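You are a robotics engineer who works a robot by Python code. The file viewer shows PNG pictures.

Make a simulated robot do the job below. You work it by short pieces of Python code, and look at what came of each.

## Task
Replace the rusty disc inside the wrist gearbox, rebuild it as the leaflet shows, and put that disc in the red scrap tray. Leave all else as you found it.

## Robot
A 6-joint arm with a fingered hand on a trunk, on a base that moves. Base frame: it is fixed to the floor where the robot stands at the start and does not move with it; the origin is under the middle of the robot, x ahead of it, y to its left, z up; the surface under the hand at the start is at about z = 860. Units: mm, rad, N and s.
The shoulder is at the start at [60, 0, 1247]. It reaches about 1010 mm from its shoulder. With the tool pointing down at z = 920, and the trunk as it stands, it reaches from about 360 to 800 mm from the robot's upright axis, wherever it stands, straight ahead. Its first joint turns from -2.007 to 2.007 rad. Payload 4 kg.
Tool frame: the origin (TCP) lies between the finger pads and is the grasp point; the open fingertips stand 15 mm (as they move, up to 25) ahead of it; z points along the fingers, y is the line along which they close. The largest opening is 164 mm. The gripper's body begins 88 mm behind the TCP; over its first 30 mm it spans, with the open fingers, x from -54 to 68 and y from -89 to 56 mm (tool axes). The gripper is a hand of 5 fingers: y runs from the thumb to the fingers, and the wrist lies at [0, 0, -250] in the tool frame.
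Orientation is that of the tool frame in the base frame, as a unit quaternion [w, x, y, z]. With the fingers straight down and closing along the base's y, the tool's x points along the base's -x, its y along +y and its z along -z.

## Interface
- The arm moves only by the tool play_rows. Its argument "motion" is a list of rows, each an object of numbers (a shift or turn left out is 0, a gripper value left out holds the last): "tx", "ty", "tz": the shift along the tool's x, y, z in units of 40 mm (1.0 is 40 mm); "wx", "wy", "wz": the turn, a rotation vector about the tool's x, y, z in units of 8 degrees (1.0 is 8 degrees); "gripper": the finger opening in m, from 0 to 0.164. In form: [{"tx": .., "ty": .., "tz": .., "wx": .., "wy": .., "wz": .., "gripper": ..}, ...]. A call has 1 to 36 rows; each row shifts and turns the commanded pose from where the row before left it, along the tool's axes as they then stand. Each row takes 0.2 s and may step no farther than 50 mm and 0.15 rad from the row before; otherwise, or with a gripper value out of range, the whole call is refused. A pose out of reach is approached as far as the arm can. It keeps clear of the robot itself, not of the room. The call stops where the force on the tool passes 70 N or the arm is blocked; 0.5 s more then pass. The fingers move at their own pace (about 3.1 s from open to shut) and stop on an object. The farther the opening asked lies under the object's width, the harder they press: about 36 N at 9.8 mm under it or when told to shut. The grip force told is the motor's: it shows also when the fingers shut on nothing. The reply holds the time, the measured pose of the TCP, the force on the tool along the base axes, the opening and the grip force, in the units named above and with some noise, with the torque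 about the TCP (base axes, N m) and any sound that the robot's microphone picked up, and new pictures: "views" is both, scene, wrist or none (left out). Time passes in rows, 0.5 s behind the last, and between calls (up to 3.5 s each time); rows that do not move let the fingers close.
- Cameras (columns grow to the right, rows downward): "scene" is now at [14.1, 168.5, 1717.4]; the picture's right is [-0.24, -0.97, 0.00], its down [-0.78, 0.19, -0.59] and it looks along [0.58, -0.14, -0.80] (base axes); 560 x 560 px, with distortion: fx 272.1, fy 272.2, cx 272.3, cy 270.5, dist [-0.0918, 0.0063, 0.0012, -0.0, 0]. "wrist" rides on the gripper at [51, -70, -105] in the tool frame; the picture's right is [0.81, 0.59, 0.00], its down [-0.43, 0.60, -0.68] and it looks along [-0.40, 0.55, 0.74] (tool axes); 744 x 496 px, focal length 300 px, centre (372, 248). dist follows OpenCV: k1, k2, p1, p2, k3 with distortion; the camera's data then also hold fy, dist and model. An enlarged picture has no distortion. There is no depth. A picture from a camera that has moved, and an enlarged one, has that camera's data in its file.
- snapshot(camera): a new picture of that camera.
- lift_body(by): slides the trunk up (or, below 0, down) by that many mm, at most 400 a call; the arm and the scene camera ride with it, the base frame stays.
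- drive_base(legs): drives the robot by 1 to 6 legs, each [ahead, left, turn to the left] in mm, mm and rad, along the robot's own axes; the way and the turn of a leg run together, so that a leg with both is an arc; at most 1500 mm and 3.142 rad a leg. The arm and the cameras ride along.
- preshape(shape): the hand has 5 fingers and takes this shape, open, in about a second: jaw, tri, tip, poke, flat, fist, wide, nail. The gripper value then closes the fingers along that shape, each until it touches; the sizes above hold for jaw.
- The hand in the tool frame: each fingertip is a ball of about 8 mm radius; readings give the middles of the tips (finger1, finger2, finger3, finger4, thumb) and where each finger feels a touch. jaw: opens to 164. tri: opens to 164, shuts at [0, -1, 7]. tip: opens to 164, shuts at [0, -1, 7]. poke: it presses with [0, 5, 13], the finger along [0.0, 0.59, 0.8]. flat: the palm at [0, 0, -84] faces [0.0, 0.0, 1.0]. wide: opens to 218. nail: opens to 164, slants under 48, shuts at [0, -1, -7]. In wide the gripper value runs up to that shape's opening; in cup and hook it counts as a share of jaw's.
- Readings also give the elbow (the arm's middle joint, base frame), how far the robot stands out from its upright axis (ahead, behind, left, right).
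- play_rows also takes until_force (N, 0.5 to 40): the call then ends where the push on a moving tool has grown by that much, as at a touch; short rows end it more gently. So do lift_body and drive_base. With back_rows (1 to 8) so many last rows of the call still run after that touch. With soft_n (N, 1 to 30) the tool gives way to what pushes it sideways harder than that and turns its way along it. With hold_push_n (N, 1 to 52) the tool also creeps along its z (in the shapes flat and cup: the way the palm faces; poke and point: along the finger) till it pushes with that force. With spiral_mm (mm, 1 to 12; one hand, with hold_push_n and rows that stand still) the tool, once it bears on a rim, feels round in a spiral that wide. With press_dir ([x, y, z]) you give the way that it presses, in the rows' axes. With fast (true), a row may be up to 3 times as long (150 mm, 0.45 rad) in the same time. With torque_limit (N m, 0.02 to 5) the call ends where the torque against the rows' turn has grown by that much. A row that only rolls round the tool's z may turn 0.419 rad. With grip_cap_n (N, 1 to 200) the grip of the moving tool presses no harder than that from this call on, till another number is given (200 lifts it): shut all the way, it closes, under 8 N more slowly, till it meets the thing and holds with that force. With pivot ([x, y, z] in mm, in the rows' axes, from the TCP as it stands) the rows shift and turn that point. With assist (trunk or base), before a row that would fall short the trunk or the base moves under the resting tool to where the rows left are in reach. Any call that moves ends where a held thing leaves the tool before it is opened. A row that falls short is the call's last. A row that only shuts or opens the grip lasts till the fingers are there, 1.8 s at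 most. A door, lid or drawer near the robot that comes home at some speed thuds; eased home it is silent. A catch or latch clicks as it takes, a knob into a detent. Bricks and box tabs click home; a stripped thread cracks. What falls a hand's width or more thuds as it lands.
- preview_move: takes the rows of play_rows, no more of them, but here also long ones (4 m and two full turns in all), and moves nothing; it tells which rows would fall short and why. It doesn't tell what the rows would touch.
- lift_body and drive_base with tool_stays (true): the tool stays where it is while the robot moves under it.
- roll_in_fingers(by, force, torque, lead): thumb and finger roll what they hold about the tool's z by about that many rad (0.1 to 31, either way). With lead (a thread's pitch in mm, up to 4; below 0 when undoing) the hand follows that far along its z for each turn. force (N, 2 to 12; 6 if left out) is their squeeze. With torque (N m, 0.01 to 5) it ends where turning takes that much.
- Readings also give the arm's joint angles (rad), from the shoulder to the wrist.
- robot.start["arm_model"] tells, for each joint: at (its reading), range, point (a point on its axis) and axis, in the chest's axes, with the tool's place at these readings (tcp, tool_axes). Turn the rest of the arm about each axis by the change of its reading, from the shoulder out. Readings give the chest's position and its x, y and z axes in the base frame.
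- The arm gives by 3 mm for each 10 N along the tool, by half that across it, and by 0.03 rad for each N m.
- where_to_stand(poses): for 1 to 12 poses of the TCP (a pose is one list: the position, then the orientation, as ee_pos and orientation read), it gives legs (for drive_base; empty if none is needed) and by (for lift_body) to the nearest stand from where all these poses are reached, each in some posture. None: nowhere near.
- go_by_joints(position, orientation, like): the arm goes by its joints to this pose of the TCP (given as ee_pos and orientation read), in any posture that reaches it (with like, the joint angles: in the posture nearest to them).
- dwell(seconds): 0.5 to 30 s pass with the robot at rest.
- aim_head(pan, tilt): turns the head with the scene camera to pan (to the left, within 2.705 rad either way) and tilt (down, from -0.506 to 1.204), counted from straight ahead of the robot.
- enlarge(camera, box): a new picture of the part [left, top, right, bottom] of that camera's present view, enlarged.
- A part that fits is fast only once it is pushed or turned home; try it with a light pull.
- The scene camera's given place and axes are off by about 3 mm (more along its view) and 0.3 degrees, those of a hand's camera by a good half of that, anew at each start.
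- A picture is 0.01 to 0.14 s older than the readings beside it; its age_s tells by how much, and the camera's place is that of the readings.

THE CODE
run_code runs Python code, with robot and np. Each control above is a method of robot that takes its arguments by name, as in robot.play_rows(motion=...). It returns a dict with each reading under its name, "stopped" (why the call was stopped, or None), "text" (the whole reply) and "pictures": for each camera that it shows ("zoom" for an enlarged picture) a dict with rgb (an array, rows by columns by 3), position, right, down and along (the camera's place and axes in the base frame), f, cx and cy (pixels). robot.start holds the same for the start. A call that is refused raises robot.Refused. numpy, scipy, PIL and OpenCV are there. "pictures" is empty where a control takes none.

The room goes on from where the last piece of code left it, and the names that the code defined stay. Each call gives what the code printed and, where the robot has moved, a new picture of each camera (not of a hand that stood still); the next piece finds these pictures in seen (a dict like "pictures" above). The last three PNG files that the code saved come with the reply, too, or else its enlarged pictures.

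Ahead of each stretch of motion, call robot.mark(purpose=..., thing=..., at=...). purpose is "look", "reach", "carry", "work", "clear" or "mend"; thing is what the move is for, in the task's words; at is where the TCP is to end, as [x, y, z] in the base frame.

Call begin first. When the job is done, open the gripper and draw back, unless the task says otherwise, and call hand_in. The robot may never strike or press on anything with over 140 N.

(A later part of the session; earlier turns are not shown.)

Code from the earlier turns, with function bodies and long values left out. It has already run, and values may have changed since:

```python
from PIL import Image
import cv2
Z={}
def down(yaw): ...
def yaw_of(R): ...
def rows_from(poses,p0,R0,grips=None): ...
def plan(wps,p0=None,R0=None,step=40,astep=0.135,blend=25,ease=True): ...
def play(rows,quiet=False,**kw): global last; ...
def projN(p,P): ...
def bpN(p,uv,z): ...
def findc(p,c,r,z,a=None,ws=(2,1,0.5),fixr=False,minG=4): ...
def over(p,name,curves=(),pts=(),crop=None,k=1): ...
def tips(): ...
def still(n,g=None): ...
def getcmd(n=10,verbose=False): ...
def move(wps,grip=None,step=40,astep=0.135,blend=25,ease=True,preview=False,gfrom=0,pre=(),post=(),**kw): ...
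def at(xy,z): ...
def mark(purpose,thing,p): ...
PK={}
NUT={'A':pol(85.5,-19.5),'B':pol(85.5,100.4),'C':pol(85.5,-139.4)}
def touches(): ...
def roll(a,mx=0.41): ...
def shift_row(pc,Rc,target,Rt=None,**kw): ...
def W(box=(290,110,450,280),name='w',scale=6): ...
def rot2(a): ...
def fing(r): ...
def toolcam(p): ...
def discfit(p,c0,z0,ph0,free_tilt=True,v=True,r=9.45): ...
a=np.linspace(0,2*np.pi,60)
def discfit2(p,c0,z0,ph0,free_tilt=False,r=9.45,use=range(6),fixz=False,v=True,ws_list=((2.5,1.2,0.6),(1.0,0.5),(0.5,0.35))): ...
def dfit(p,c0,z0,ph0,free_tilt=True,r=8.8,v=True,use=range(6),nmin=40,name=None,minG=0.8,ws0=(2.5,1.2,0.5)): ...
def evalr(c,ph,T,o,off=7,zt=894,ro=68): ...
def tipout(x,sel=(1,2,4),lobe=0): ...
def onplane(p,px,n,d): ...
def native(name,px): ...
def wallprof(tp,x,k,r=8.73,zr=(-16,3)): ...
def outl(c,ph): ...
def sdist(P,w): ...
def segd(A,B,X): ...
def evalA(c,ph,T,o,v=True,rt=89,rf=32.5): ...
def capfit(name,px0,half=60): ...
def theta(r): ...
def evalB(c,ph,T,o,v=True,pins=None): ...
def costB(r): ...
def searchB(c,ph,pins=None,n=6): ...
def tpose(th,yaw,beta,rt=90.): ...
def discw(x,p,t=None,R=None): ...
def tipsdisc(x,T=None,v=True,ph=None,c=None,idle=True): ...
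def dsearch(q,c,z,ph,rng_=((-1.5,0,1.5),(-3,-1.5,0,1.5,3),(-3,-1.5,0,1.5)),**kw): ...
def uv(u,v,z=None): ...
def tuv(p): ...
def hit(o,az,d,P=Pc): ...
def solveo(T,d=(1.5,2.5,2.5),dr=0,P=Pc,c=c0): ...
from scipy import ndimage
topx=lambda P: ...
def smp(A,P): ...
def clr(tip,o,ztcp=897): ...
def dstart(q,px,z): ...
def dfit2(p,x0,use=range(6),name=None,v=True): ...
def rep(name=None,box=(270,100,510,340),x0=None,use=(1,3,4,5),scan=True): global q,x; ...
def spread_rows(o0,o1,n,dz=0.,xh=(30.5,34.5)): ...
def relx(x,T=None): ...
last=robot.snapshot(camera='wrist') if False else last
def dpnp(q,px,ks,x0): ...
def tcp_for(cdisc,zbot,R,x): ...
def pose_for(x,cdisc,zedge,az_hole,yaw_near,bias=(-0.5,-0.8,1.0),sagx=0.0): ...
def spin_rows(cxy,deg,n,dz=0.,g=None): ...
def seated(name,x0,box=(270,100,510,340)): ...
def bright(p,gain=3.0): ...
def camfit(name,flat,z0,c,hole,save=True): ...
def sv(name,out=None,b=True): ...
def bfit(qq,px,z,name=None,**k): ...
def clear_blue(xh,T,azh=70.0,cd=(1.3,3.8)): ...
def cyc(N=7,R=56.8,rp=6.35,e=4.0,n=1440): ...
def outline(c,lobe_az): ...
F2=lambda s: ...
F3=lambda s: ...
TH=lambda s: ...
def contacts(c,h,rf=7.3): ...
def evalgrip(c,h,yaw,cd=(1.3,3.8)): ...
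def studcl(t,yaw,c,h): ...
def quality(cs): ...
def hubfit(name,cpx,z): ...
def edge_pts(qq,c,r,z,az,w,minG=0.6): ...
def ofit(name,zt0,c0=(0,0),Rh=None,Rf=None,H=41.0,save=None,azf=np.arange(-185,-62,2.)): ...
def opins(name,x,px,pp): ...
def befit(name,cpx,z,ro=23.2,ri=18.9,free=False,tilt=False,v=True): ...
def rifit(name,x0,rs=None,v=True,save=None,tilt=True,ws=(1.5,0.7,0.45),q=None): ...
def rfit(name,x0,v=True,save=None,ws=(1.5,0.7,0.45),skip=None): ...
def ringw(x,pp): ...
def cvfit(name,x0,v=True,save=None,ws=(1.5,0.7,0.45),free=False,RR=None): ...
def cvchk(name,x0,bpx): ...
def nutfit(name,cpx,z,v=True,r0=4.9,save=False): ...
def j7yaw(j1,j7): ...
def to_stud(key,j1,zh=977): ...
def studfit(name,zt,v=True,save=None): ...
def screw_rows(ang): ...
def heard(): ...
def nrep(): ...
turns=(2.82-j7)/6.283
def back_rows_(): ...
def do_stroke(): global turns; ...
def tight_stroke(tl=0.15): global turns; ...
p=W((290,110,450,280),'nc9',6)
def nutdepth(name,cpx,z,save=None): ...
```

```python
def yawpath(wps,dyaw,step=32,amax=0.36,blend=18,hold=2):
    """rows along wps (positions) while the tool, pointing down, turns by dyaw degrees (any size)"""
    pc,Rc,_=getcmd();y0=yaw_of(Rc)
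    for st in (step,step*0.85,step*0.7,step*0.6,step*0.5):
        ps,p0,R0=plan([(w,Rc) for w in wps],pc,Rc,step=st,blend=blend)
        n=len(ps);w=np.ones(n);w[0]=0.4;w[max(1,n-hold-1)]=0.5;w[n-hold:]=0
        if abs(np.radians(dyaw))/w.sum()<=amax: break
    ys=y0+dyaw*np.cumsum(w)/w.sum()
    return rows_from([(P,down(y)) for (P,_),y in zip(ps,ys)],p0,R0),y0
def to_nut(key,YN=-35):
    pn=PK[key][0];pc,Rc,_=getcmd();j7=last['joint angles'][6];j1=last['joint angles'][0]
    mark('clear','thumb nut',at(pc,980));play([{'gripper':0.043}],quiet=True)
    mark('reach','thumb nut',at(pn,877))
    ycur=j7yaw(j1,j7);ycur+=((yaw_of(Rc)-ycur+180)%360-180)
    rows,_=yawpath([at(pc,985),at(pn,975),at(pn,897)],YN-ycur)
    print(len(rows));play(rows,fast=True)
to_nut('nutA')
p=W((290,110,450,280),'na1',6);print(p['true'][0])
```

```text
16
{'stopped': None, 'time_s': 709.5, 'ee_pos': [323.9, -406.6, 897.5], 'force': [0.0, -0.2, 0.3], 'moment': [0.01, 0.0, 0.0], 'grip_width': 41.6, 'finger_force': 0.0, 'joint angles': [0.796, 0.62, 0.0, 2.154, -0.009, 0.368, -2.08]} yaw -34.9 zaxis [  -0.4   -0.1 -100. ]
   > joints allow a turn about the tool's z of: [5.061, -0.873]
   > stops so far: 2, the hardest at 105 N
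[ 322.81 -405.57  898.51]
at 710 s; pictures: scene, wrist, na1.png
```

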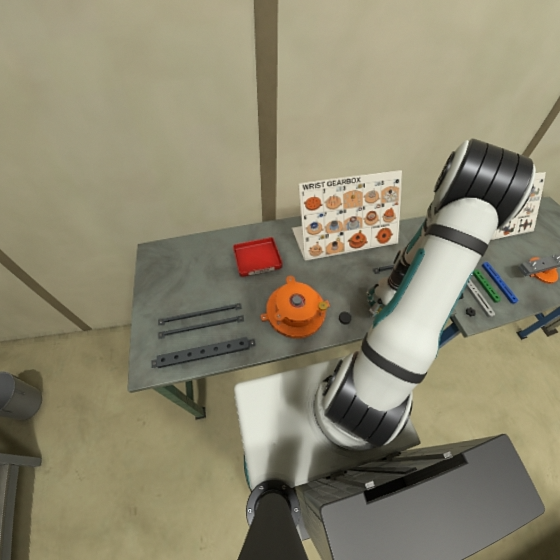

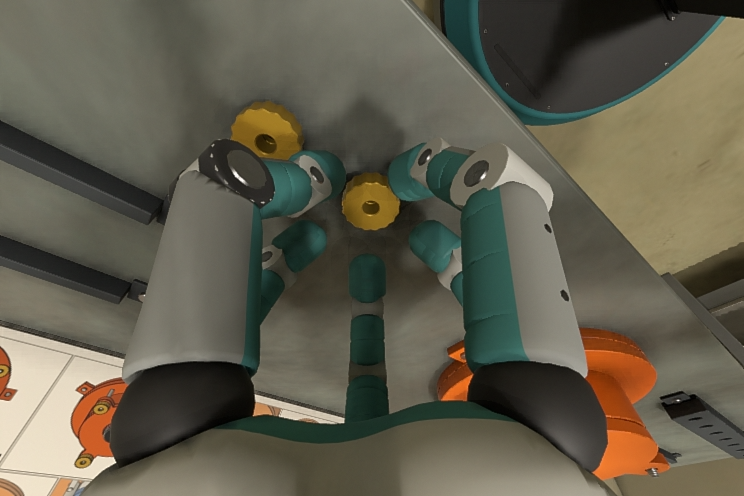

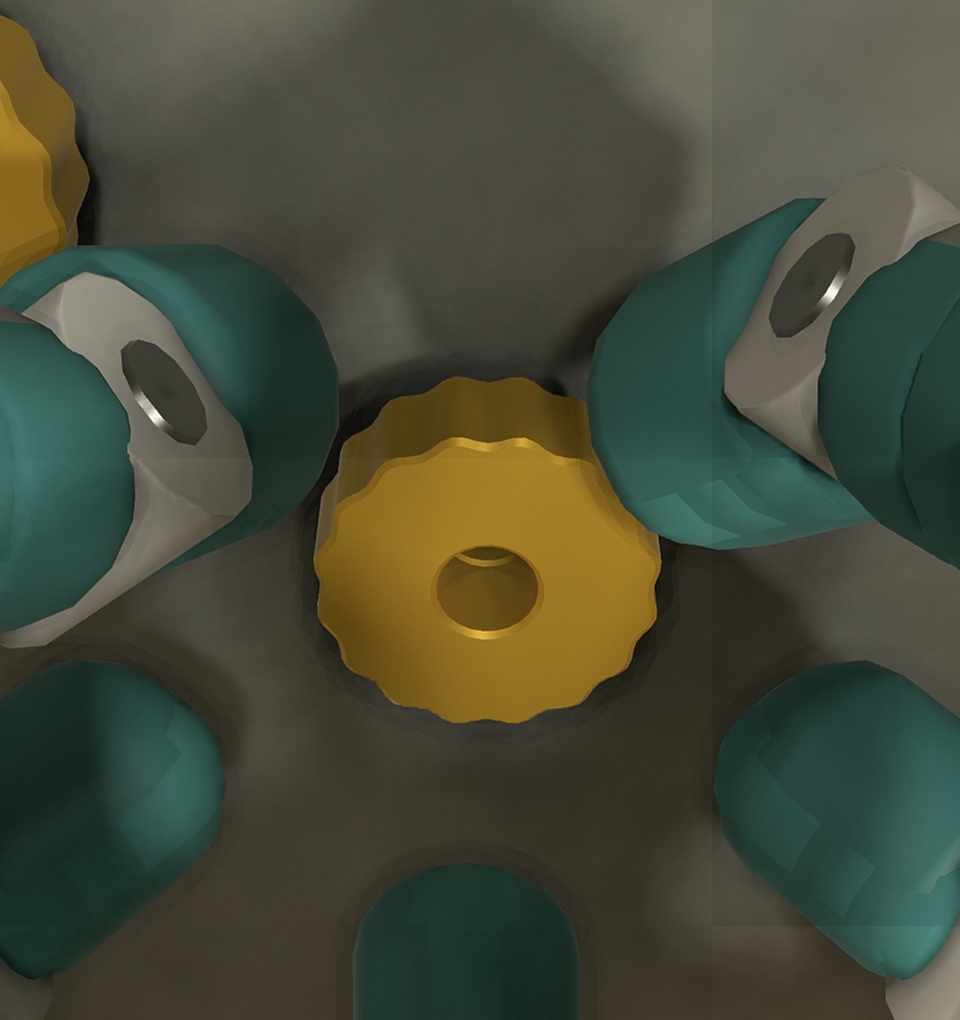

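```python
def pick_nut(name,cpx,ztcp):
    xx,rim=nutfit(name,cpx,900+877.2-ztcp)
    pc,Rc,_=getcmd();d=rot2(yaw_of(Rc))@(xx[:2]-[0.0,0.7])*0.8;print('shift',d)
    move([(at(pc[:2]+d,877.8),Rc)],step=8,until_force=3)
    play([{'gripper':0.0}]+still(1),grip_cap_n=10,quiet=True);nrep()
pick_nut('na1',(487,592),898.0)
if sum(t is not None for t in touches())>=4:
    to_stud('A',0.05)
    p=W((290,110,450,280),'na2',6);print(p['true'][0],getcmd()[0]);xn,_=nutfit('na2',(470,745),899.8)
    xs,st=studfit('na2',p['true'][0][2])
```

```text
na1 hole [-1.19  1.26  4.82] (67, 67, 0.085) rim 14.57 105
shift [-0.52  0.91]
{'stopped': None, 'time_s': 710.9, 'ee_pos': [323.8, -405.2, 878.6], 'force': [0.1, -0.1, -0.9], 'moment': [0.01, 0.0, 0.02], 'grip_width': 41.6, 'finger_force': 0.0, 'joint angles': [0.796, 0.672, 0.0, 2.142, -0.009, 0.33, -2.08]} yaw -34.9 zaxis [  -0.2    0.1 -100. ]
   > joints allow a turn about the tool's z of: [5.061, -0.873]
   > stops so far: 2, the hardest at 105 N
stop None t 712.4 [323.6, -405.3, 878.6] F [ 0.1  -0.03  0.51] M [0.01, -0.01, -0.02] w 22.3 j7 -2.08 [] (array([-0.41,  0.92, 14.55]), np.float64(6.340000000000001))
{'stopped': None, 'time_s': 717.1, 'ee_pos': [568.9, -192.0, 977.9], 'force': [-0.3, -0.3, -1.7], 'moment': [-0.01, 0.0, -0.02], 'grip_width': 22.3, 'finger_force': 10.1, 'joint angles': [0.044, 0.476, 0.0, 2.073, 0.002, 0.592, -2.789]} yaw 48.3 zaxis [  -0.2   -0.1 -100. ]
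   > touch: [[13.0, -3.8, 6.2], [8.0, 12.7, 6.6], [-8.4, 12.2, 6.0], [-13.9, -5.2, 6.5], [-0.3, -14.0, 7.0]]
   > joints allow a turn about the tool's z of: [5.76, -0.175]
   > stops so far: 2, the hardest at 105 N
[[13.0, -3.8, 6.2], [8.0, 12.7, 6.6], [-8.4, 12.2, 6.0], [-13.9, -5.2, 6.5], [-0.3, -14.0, 7.0]]
[ 568.64 -191.73  978.6 ] [ 569.02 -192.65  977.14]
na2 hole [-0.34 -0.14  4.76] (69, 69, 0.074) rim 14.22 92
na2 stud [ -0.32  -1.24 974.23] top at [-0.34 -1.24] [20, 26] 0.032
at 717 s; pictures: scene, wrist, na2.png
```

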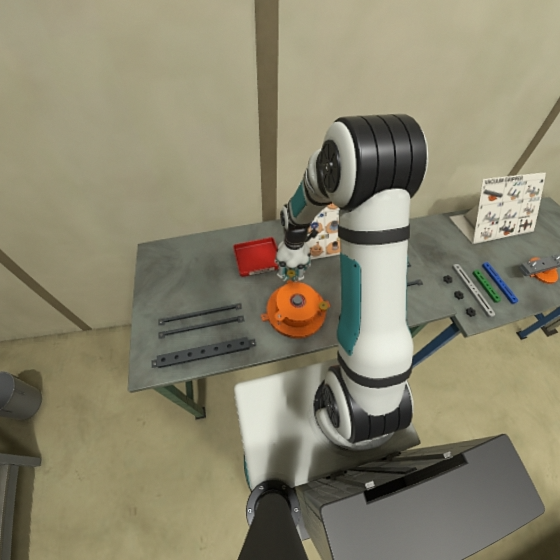

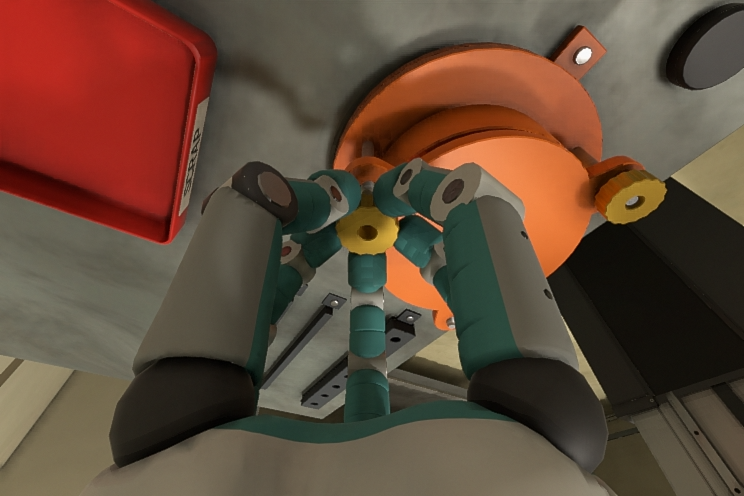

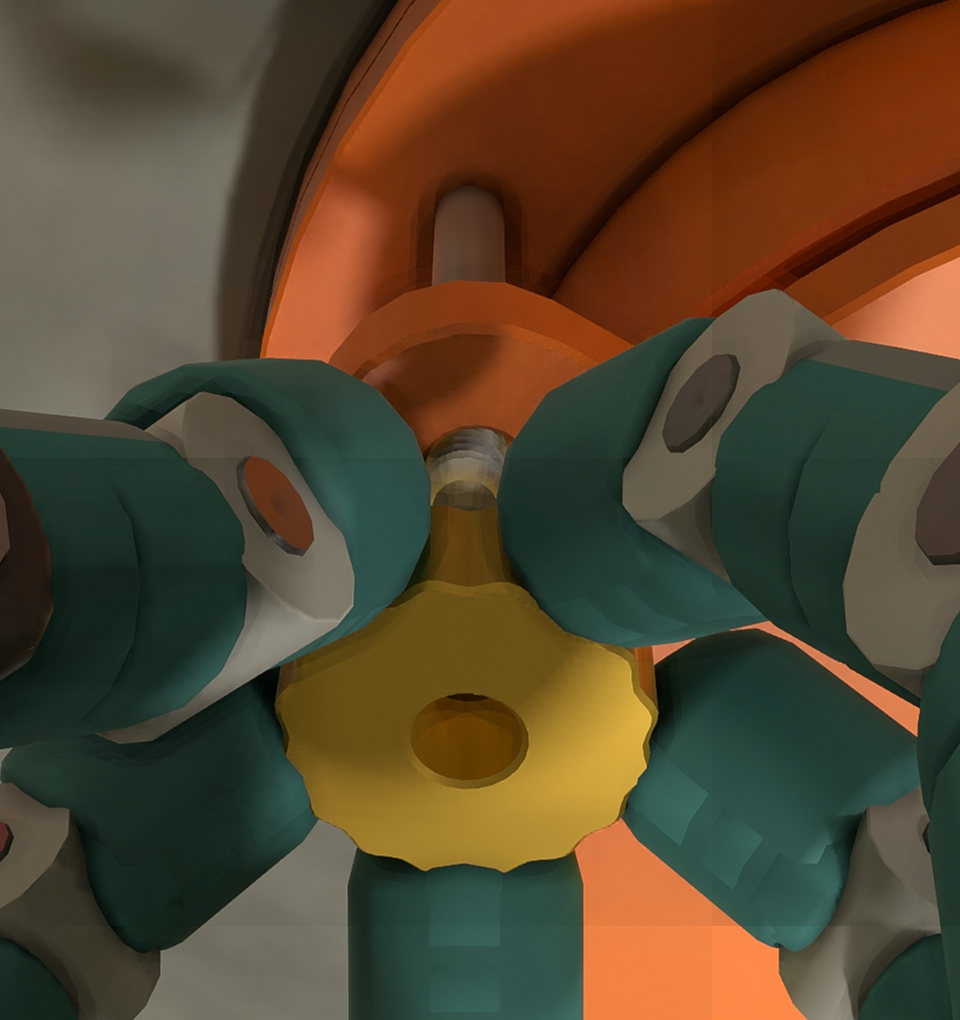

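```python
pc,Rc,_=getcmd()
t2=pc[:2]+[0.4,0.1]
move([(at(t2,966),Rc),(at(t2,947),Rc)],step=3.6,blend=0,until_force=3)
print(touches(),getcmd()[0])
p=W((290,110,450,280),'na3',6);print(p['true'][0])
```

```text
{'stopped': "stopped in row 9: the force on the tool changed by as much as was asked; the commanded pose now lies on the row's line, as far along as the tool got", 'time_s': 719.4, 'ee_pos': [569.6, -193.9, 955.3], 'force': [-1.0, 0.4, -1.4], 'moment': [0.01, -0.01, 0.0], 'grip_width': 21.5, 'finger_force': 10.2, 'joint angles': [0.042, 0.532, 0.0, 2.066, -0.002, 0.539, -2.791]} yaw 48.5 zaxis [   0.1   -0.2 -100. ]
   > touch: [[12.7, -3.4, 5.8], [8.9, 12.5, 6.0], [-9.0, 13.2, 6.2], [-13.3, -3.4, 5.5], [0.5, -12.8, 5.0]]
   > joints allow a turn about the tool's z of: [5.76, -0.175]
   > stops so far: 2, the hardest at 105 N
   > stopped in row 9: the force on the tool changed by as much as was asked; the commanded pose now lies on the row's line, as far along as the tool got
[[12.7, -3.4, 5.8], [8.9, 12.5, 6.0], [-9.0, 13.2, 6.2], [-13.3, -3.4, 5.5], [0.5, -12.8, 5.0]] [ 569.73 -192.7   955.32]
[ 568.67 -192.07  954.65]
at 720 s; pictures: scene, wrist, na3.png
```

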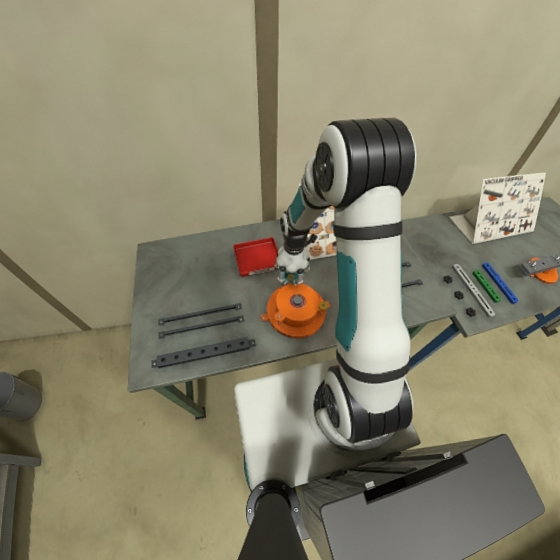

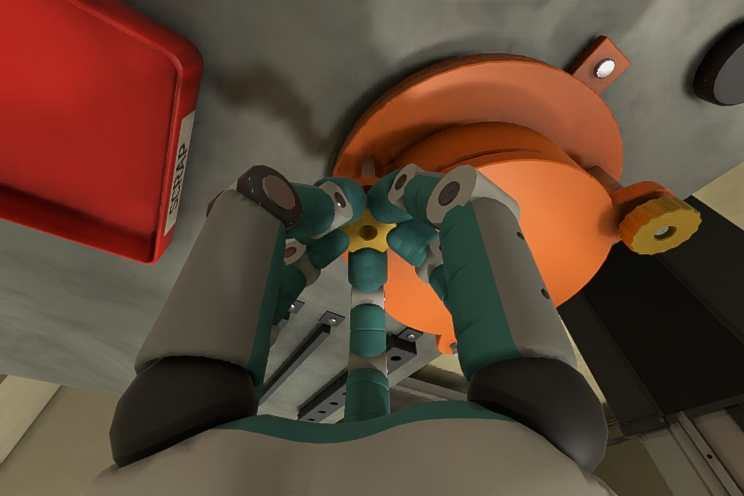

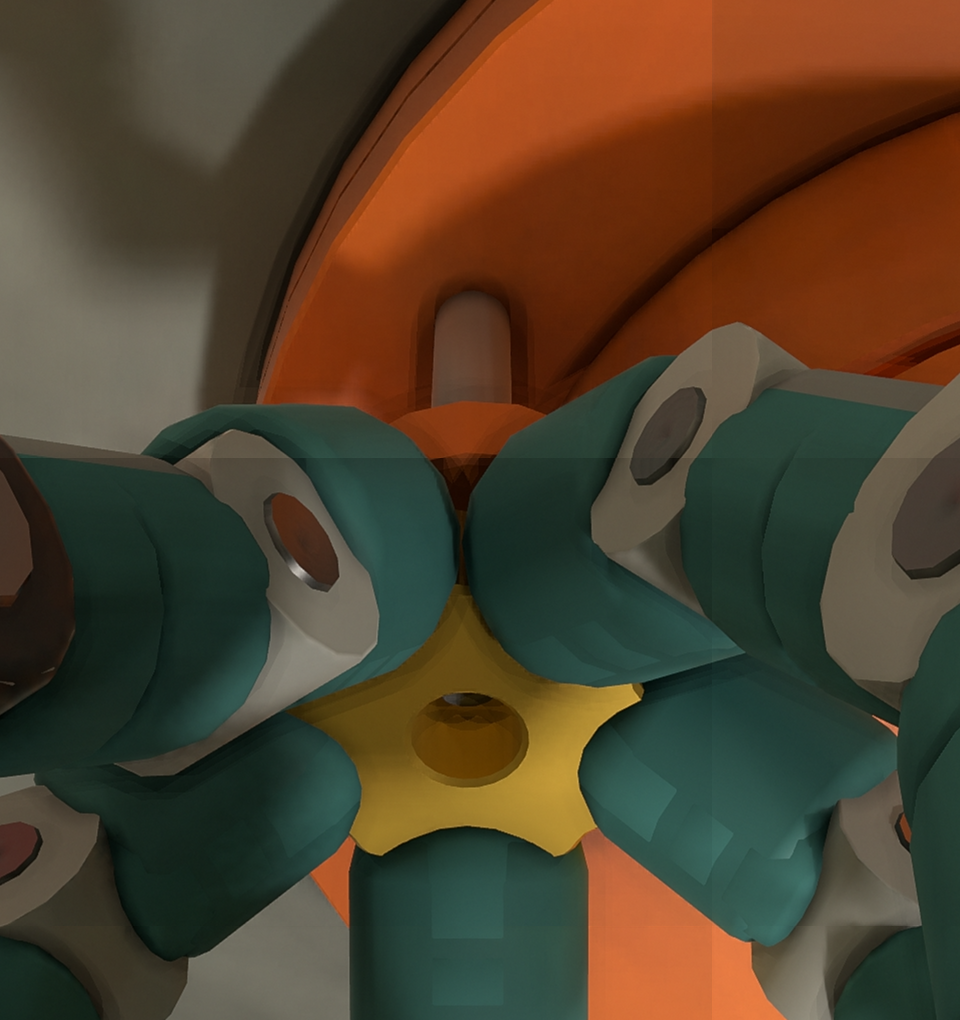

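```python
print(tips())
pc,Rc,_=getcmd();xyA=pc[:2]+[-0.3,0.0]
mark('work','thumb nut',at(xyA,947))
j7=last['joint angles'][6]
play([shift_row(pc,Rc,at(xyA,pc[2]-1.8),Rc)]+screw_rows(2.8-j7)+still(2),quiet=True);nrep()
turns=(2.8-j7)/6.283
p=W((290,110,450,280),'na4',6);print(p['true'][0],getcmd()[0]);print(tips())
```

```text
[[ 14.1  -4.8   4.1]
 [ 10.8  12.9   6.1]
 [-10.   14.3   5.2]
 [-16.1  -4.1   5.9]
 [ -0.6 -14.6   5. ]]
stop None t 723.6 [568.8, -192.7, 952.9] F [-0.17  0.19  2.09] M [-0.01, 0.02, -0.03] w 21.2 j7 2.798 [] (array([-1.44,  0.52, 14.33]), np.float64(5.720000000000001))
[ 569.07 -192.03  952.34] [ 569.57 -192.91  952.25]
[[ 14.5  -5.    3.5]
 [  9.3  12.4   5.8]
 [-10.5  13.3   5.1]
 [-16.7  -5.1   6.2]
 [ -0.1 -15.5   5.7]]
at 725 s; pictures: scene, wrist, na4.png
```

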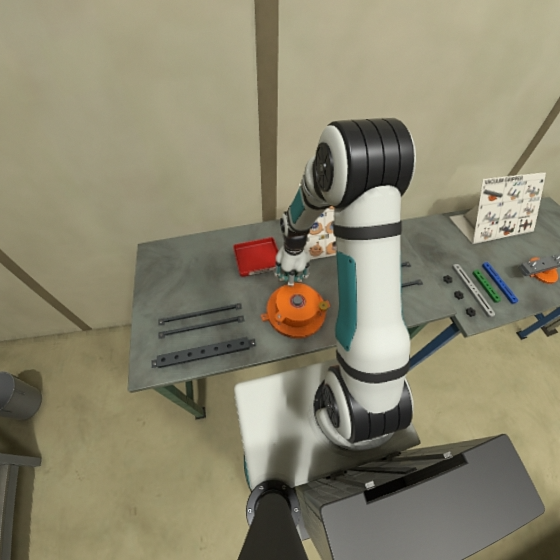

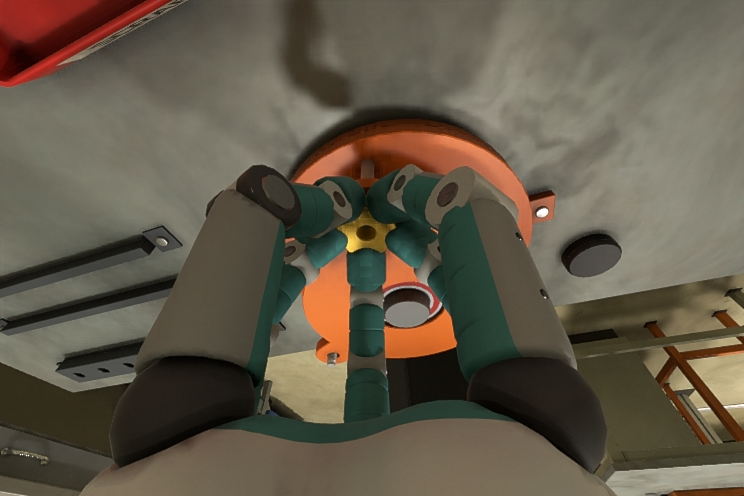

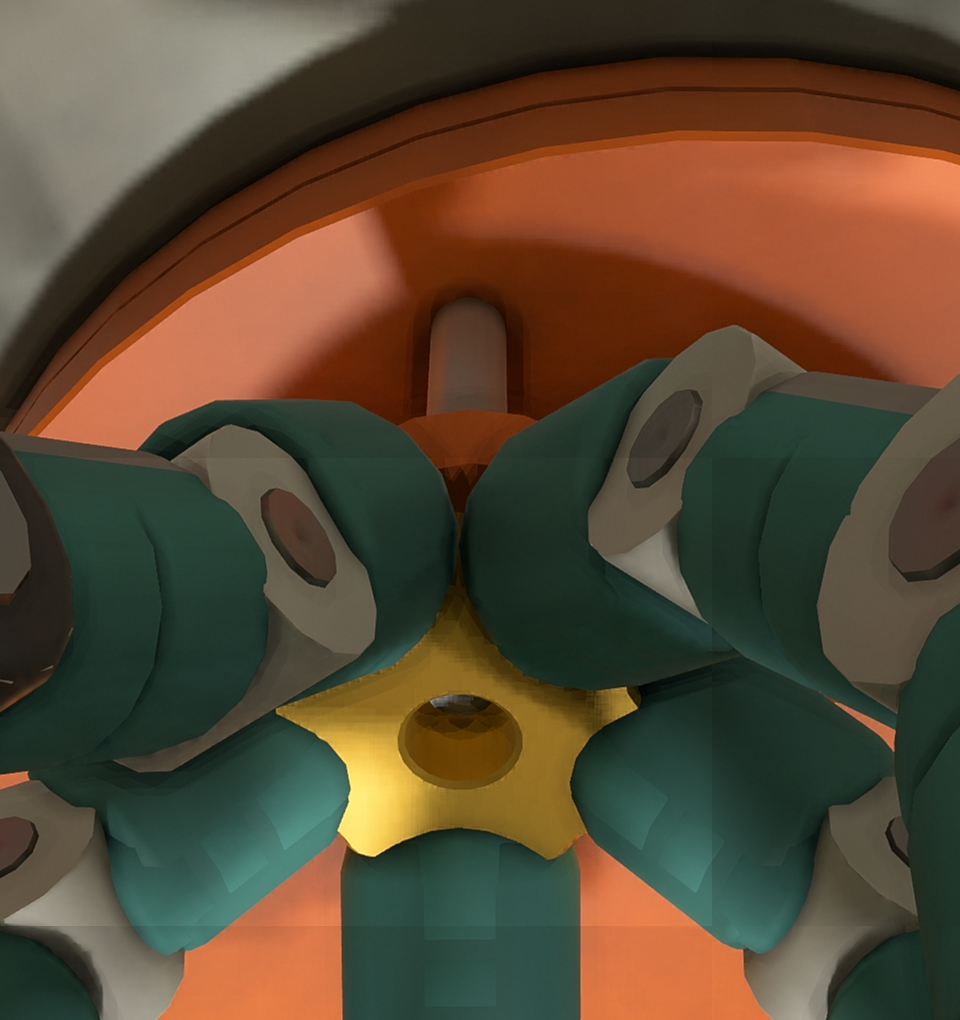

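```python
mark('work','thumb nut',at(np.array(NUT['A']),946))
do_stroke()
p=W((290,110,450,280),'nA1',6)
try: nutdepth('nA1',(467,750),901)
except Exception as e: print(e)
```

```text
turns 1.78 stop None t 733.5 [570.7, -192.1, 951.8] F [ 2.32  2.49 -0.35] M [-0.02, -0.02, 0.05] w 23.0 j7 2.808 [] (array([ 0.46,  1.43, 14.76]), np.float64(6.14))
nA1 hole [-1.01 -0.25] (39, 39, 0.134) stud top 6.50 below the nut top
at 734 s; pictures: scene, wrist, nA1.png, nA1o.png
```

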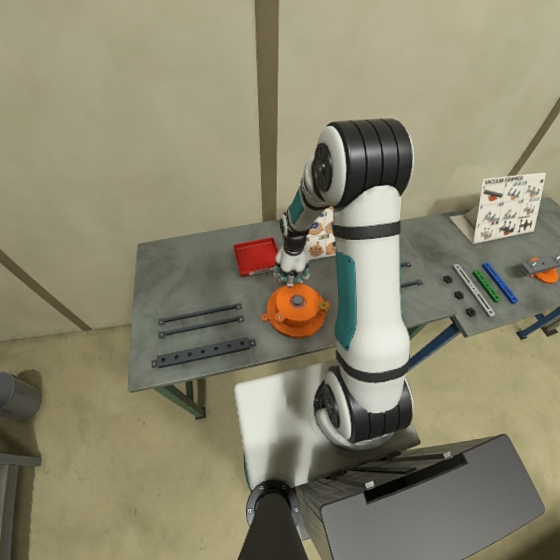

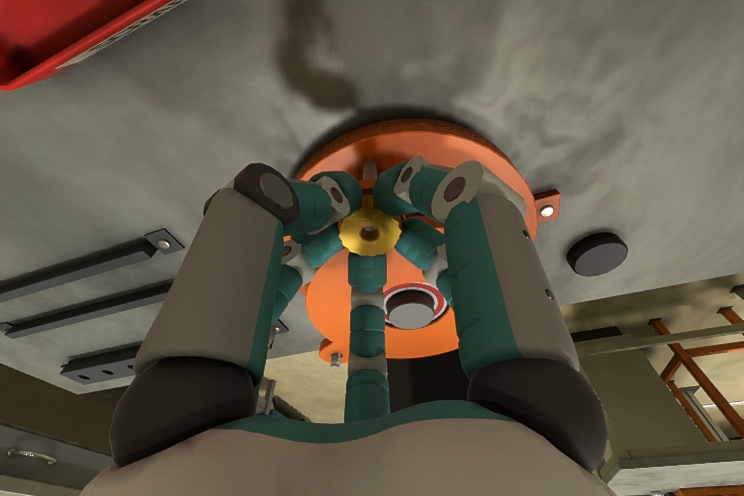

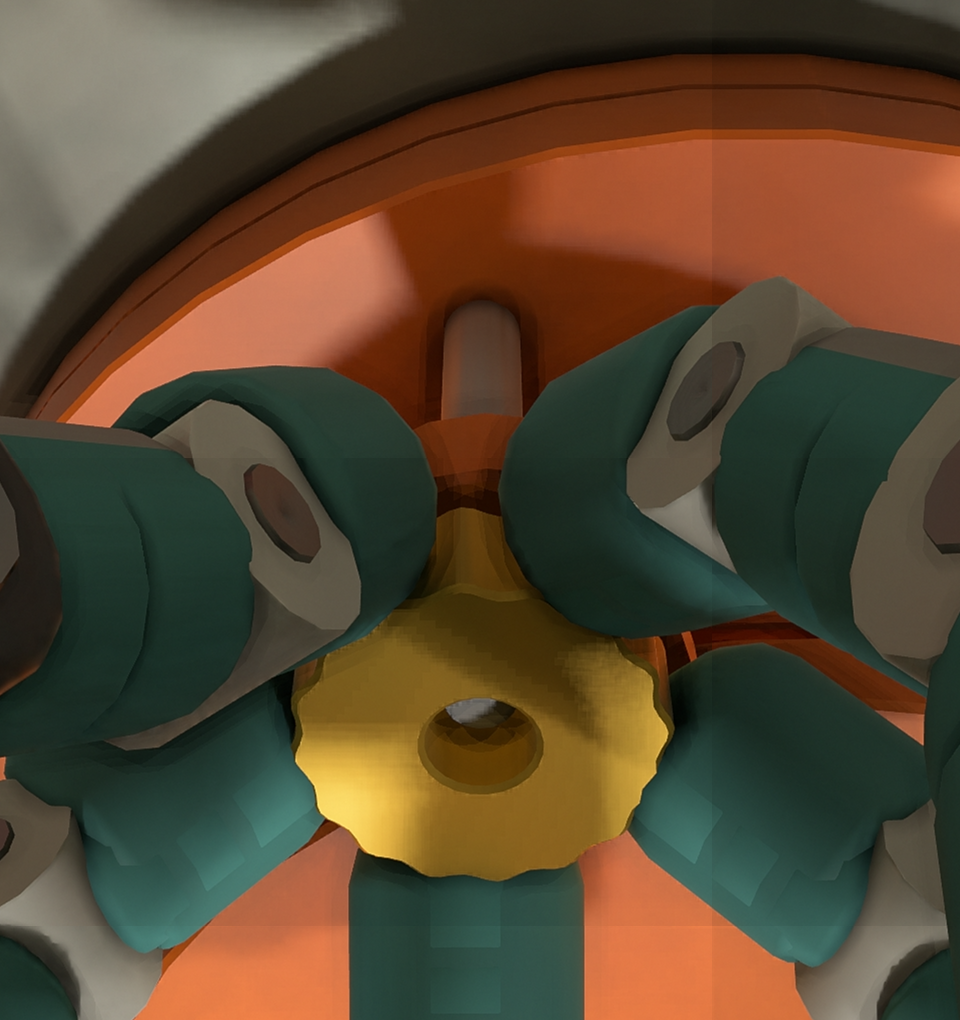

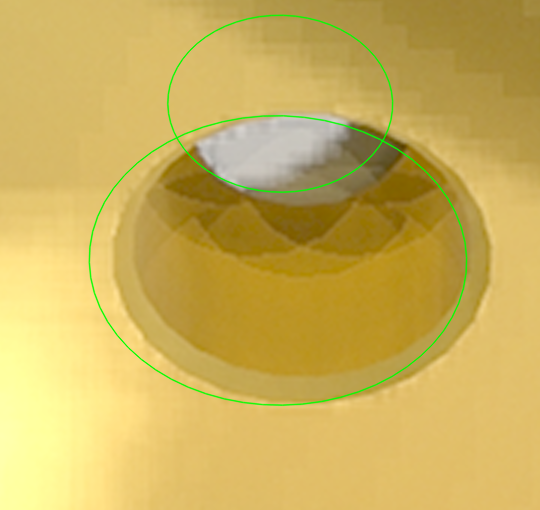

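```python
do_stroke()
p=W((290,110,450,280),'nA2',6)
try: nutdepth('nA2',(480,748),901)
except Exception as e: print(e)
```

```text
turns 2.67 stop None t 742.6 [570.0, -192.6, 949.6] F [-0.73  0.29  0.24] M [-0.03, 0.04, 0.01] w 25.6 j7 2.796 [] (array([-0.42,  0.23, 14.29]), np.float64(6.220000000000001))
nA2 hole [-1.42 -0.05] (44, 44, 0.136) stud top 3.75 below the nut top
at 743 s; pictures: scene, wrist, nA2.png, nA2o.png
```

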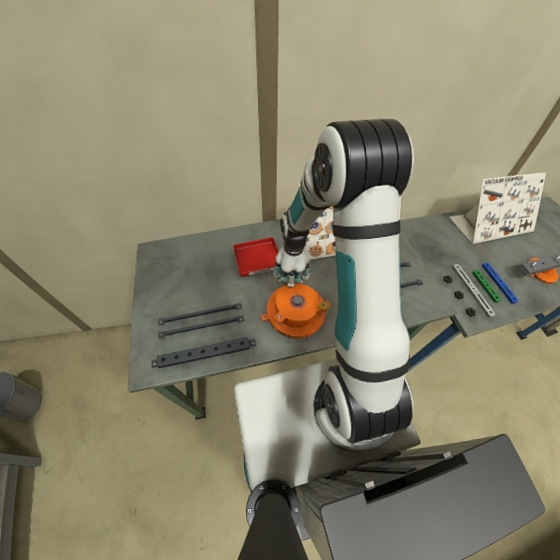

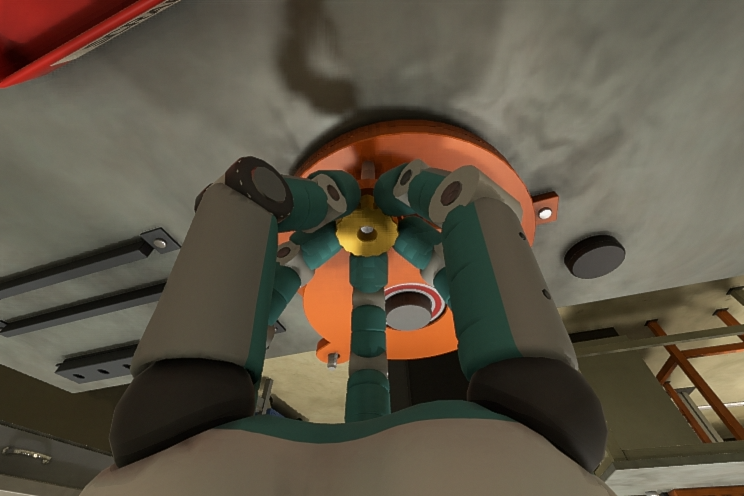

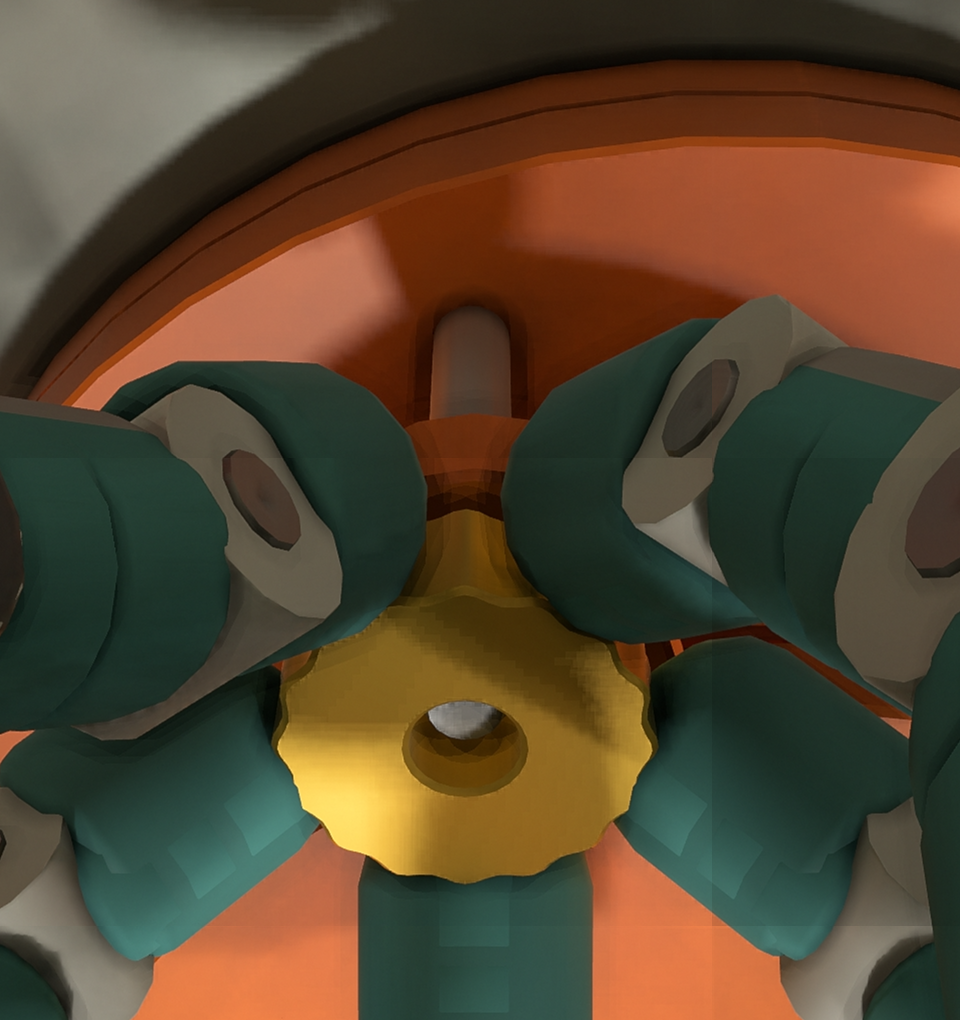

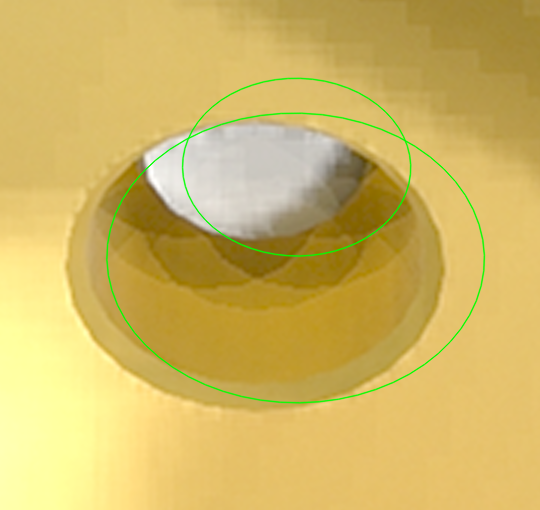

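```python
tight_stroke(0.15)
p=W((290,110,450,280),'nA3',6)
try: nutdepth('nA3',(470,750),901)
except Exception as e: print(e)
```

```text
turns 3.57 stop None t 754.6 [569.5, -193.4, 949.3] F [ 0.84 -0.16 -0.47] M [0.01, 0.03, 0.02] w 26.3 j7 2.81 [] (array([-1.39,  0.33, 14.21]), np.float64(6.24))
nA3 hole [-0.69 -0.22] (39, 39, 0.126) stud top 3.55 below the nut top
at 755 s; pictures: scene, wrist, nA3.png, nA3o.png
```

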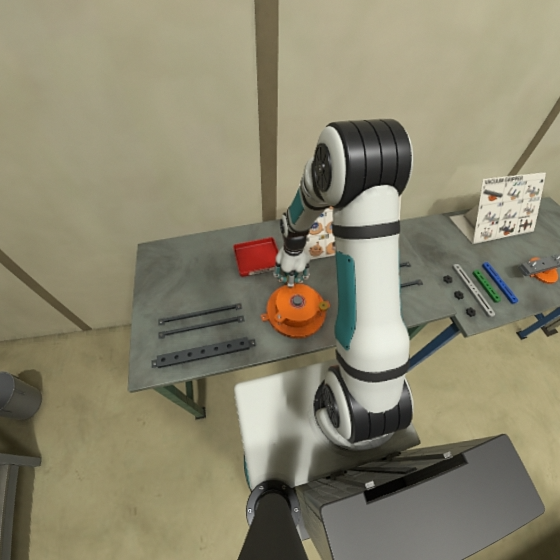

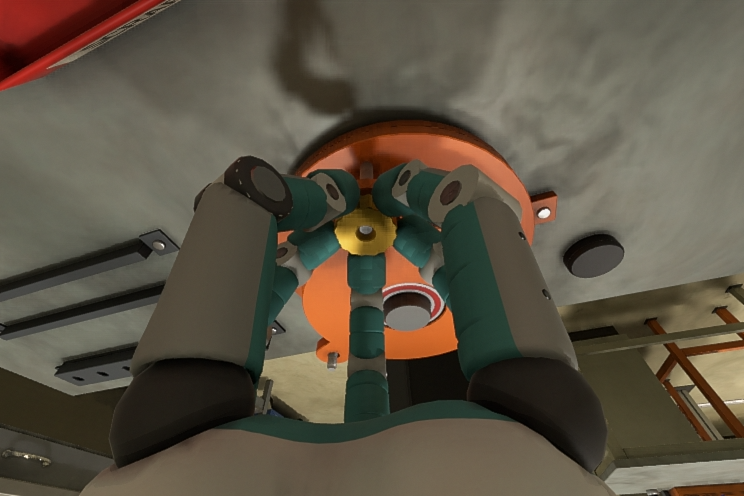

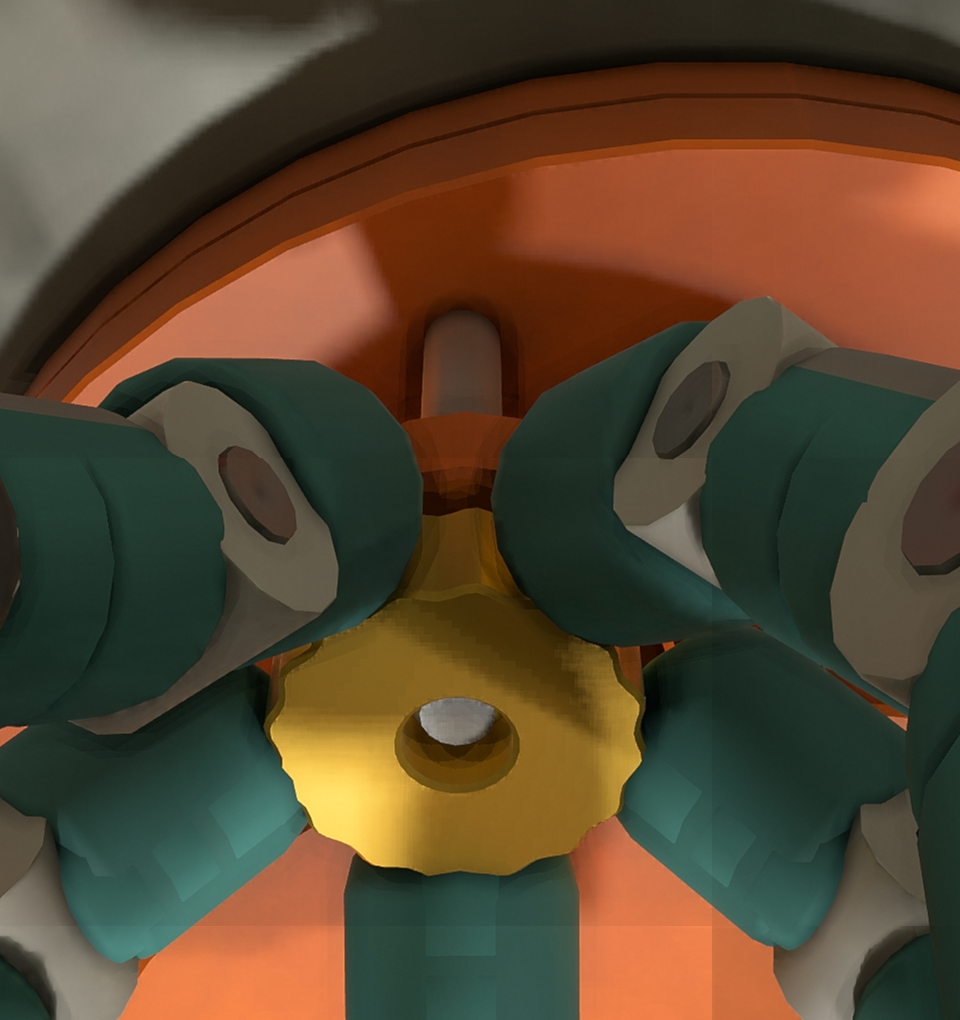

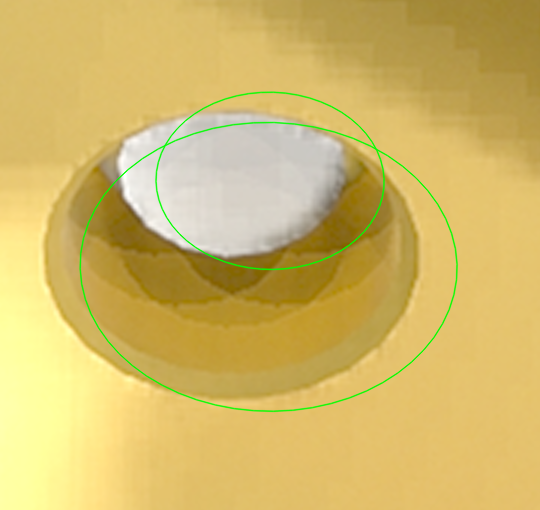

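```python
tight_stroke(0.15)
p=W((290,110,450,280),'nA4',6)
try: nutdepth('nA4',(457,745),901)
except Exception as e: print(e)
```

```text
turns 4.46 stop stopped in row 17: the torque grew by the amount asked; the commanded pose is now the measured one t 765.9 [569.5, -191.0, 946.2] F [-1.54  2.76 -0.47] M [0.03, -0.01, 0.19] w 25.4 j7 2.787 [] (array([ 0.14,  0.52, 14.6 ]), np.float64(6.38))
nA4 hole [ 0.04 -1.52] (48, 48, 0.103) stud top 1.30 below the nut top
at 766 s; pictures: scene, wrist, nA4.png, nA4o.png
```

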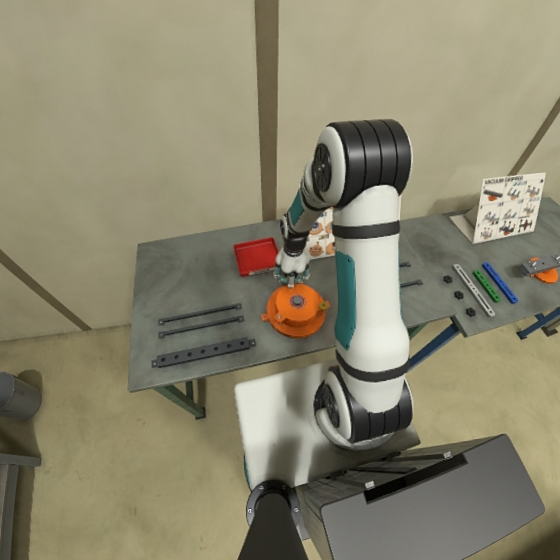

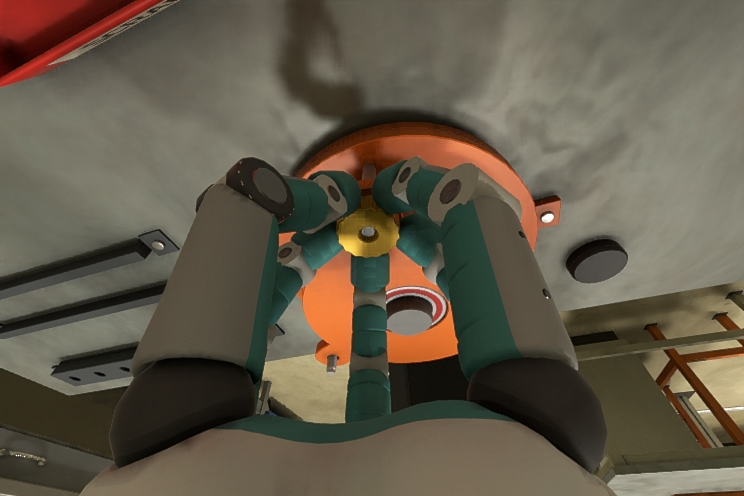

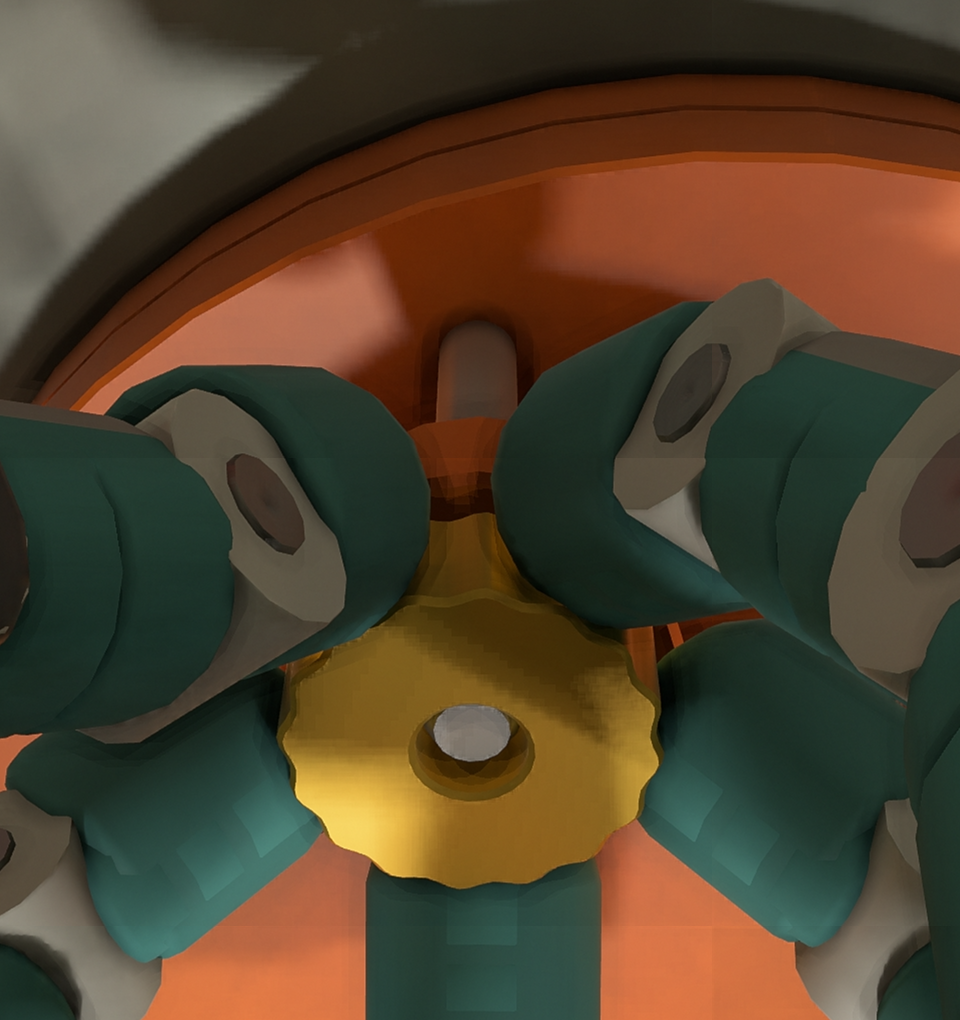

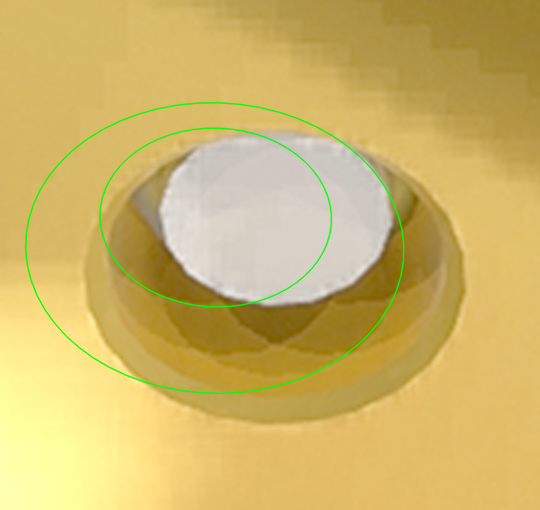

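```python
print(last['time_s'],last['ee_pos'],last['grip_width'],last['joint angles'],turns)
nutdepth('nA4',(472,753),901)
print(PK)
```

```text
765.9 [569.5, -191.0, 946.2] 25.4 [0.042, 0.548, 0.0, 2.07, 0.005, 0.515, 2.787] 4.455992360337418
nA4 hole [-0.58  0.24] (68, 68, 0.075) stud top 2.65 below the nut top
{'cap': (array([ 372.2, -293.4,  875.3]), -109), 'nutC': (array([ 341.42, -351.45,  878.08]), -70), 'nutA': (array([ 322.78, -405.49,  876.23]), -70), 'nutB': (array([ 304.25, -459.02,  876.12]), -70), 'cover': (array([ 394.95, -586.4 ,  886.  ]), -109.4), 'ring': (array([ 480.33, -393.88,  890.48]), -109.4), 'bearing': (array([649.82, -76.29, 875.13]), -109.4), 'output': (array([709.62,  17.07, 911.12]), -109.4), 'blue': (array([618.33,  95.95, 882.66]), 80.6), 'cam': (array([493.77,  94.68, 879.08]), -47.5)}
at 766 s; pictures: nA4o.png
```

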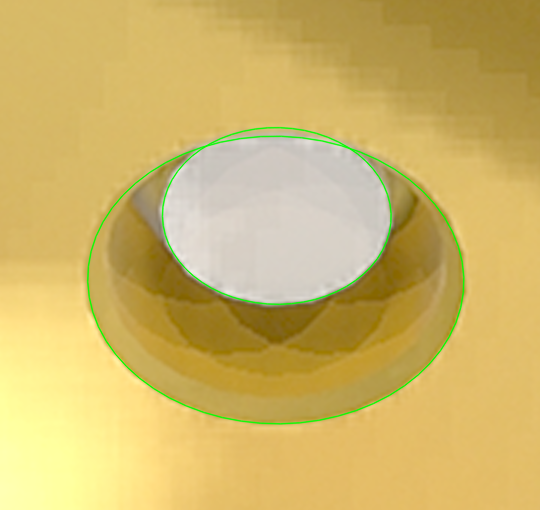

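```python
to_nut('nutB')
p=W((290,110,450,280),'nB0',6)
```

```text
16
{'stopped': None, 'time_s': 771.5, 'ee_pos': [305.1, -458.1, 900.8], 'force': [0.1, -0.1, 0.3], 'moment': [-0.01, 0.02, 0.04], 'grip_width': 44.5, 'finger_force': 0.0, 'joint angles': [0.88, 0.672, 0.0, 2.025, -0.009, 0.447, -2.164]} yaw -34.9 zaxis [  -0.4   -0.1 -100. ]
   > joints allow a turn about the tool's z of: [5.061, -0.873]
   > stops so far: 2, the hardest at 105 N
at 772 s; pictures: scene, wrist, nB0.png
```

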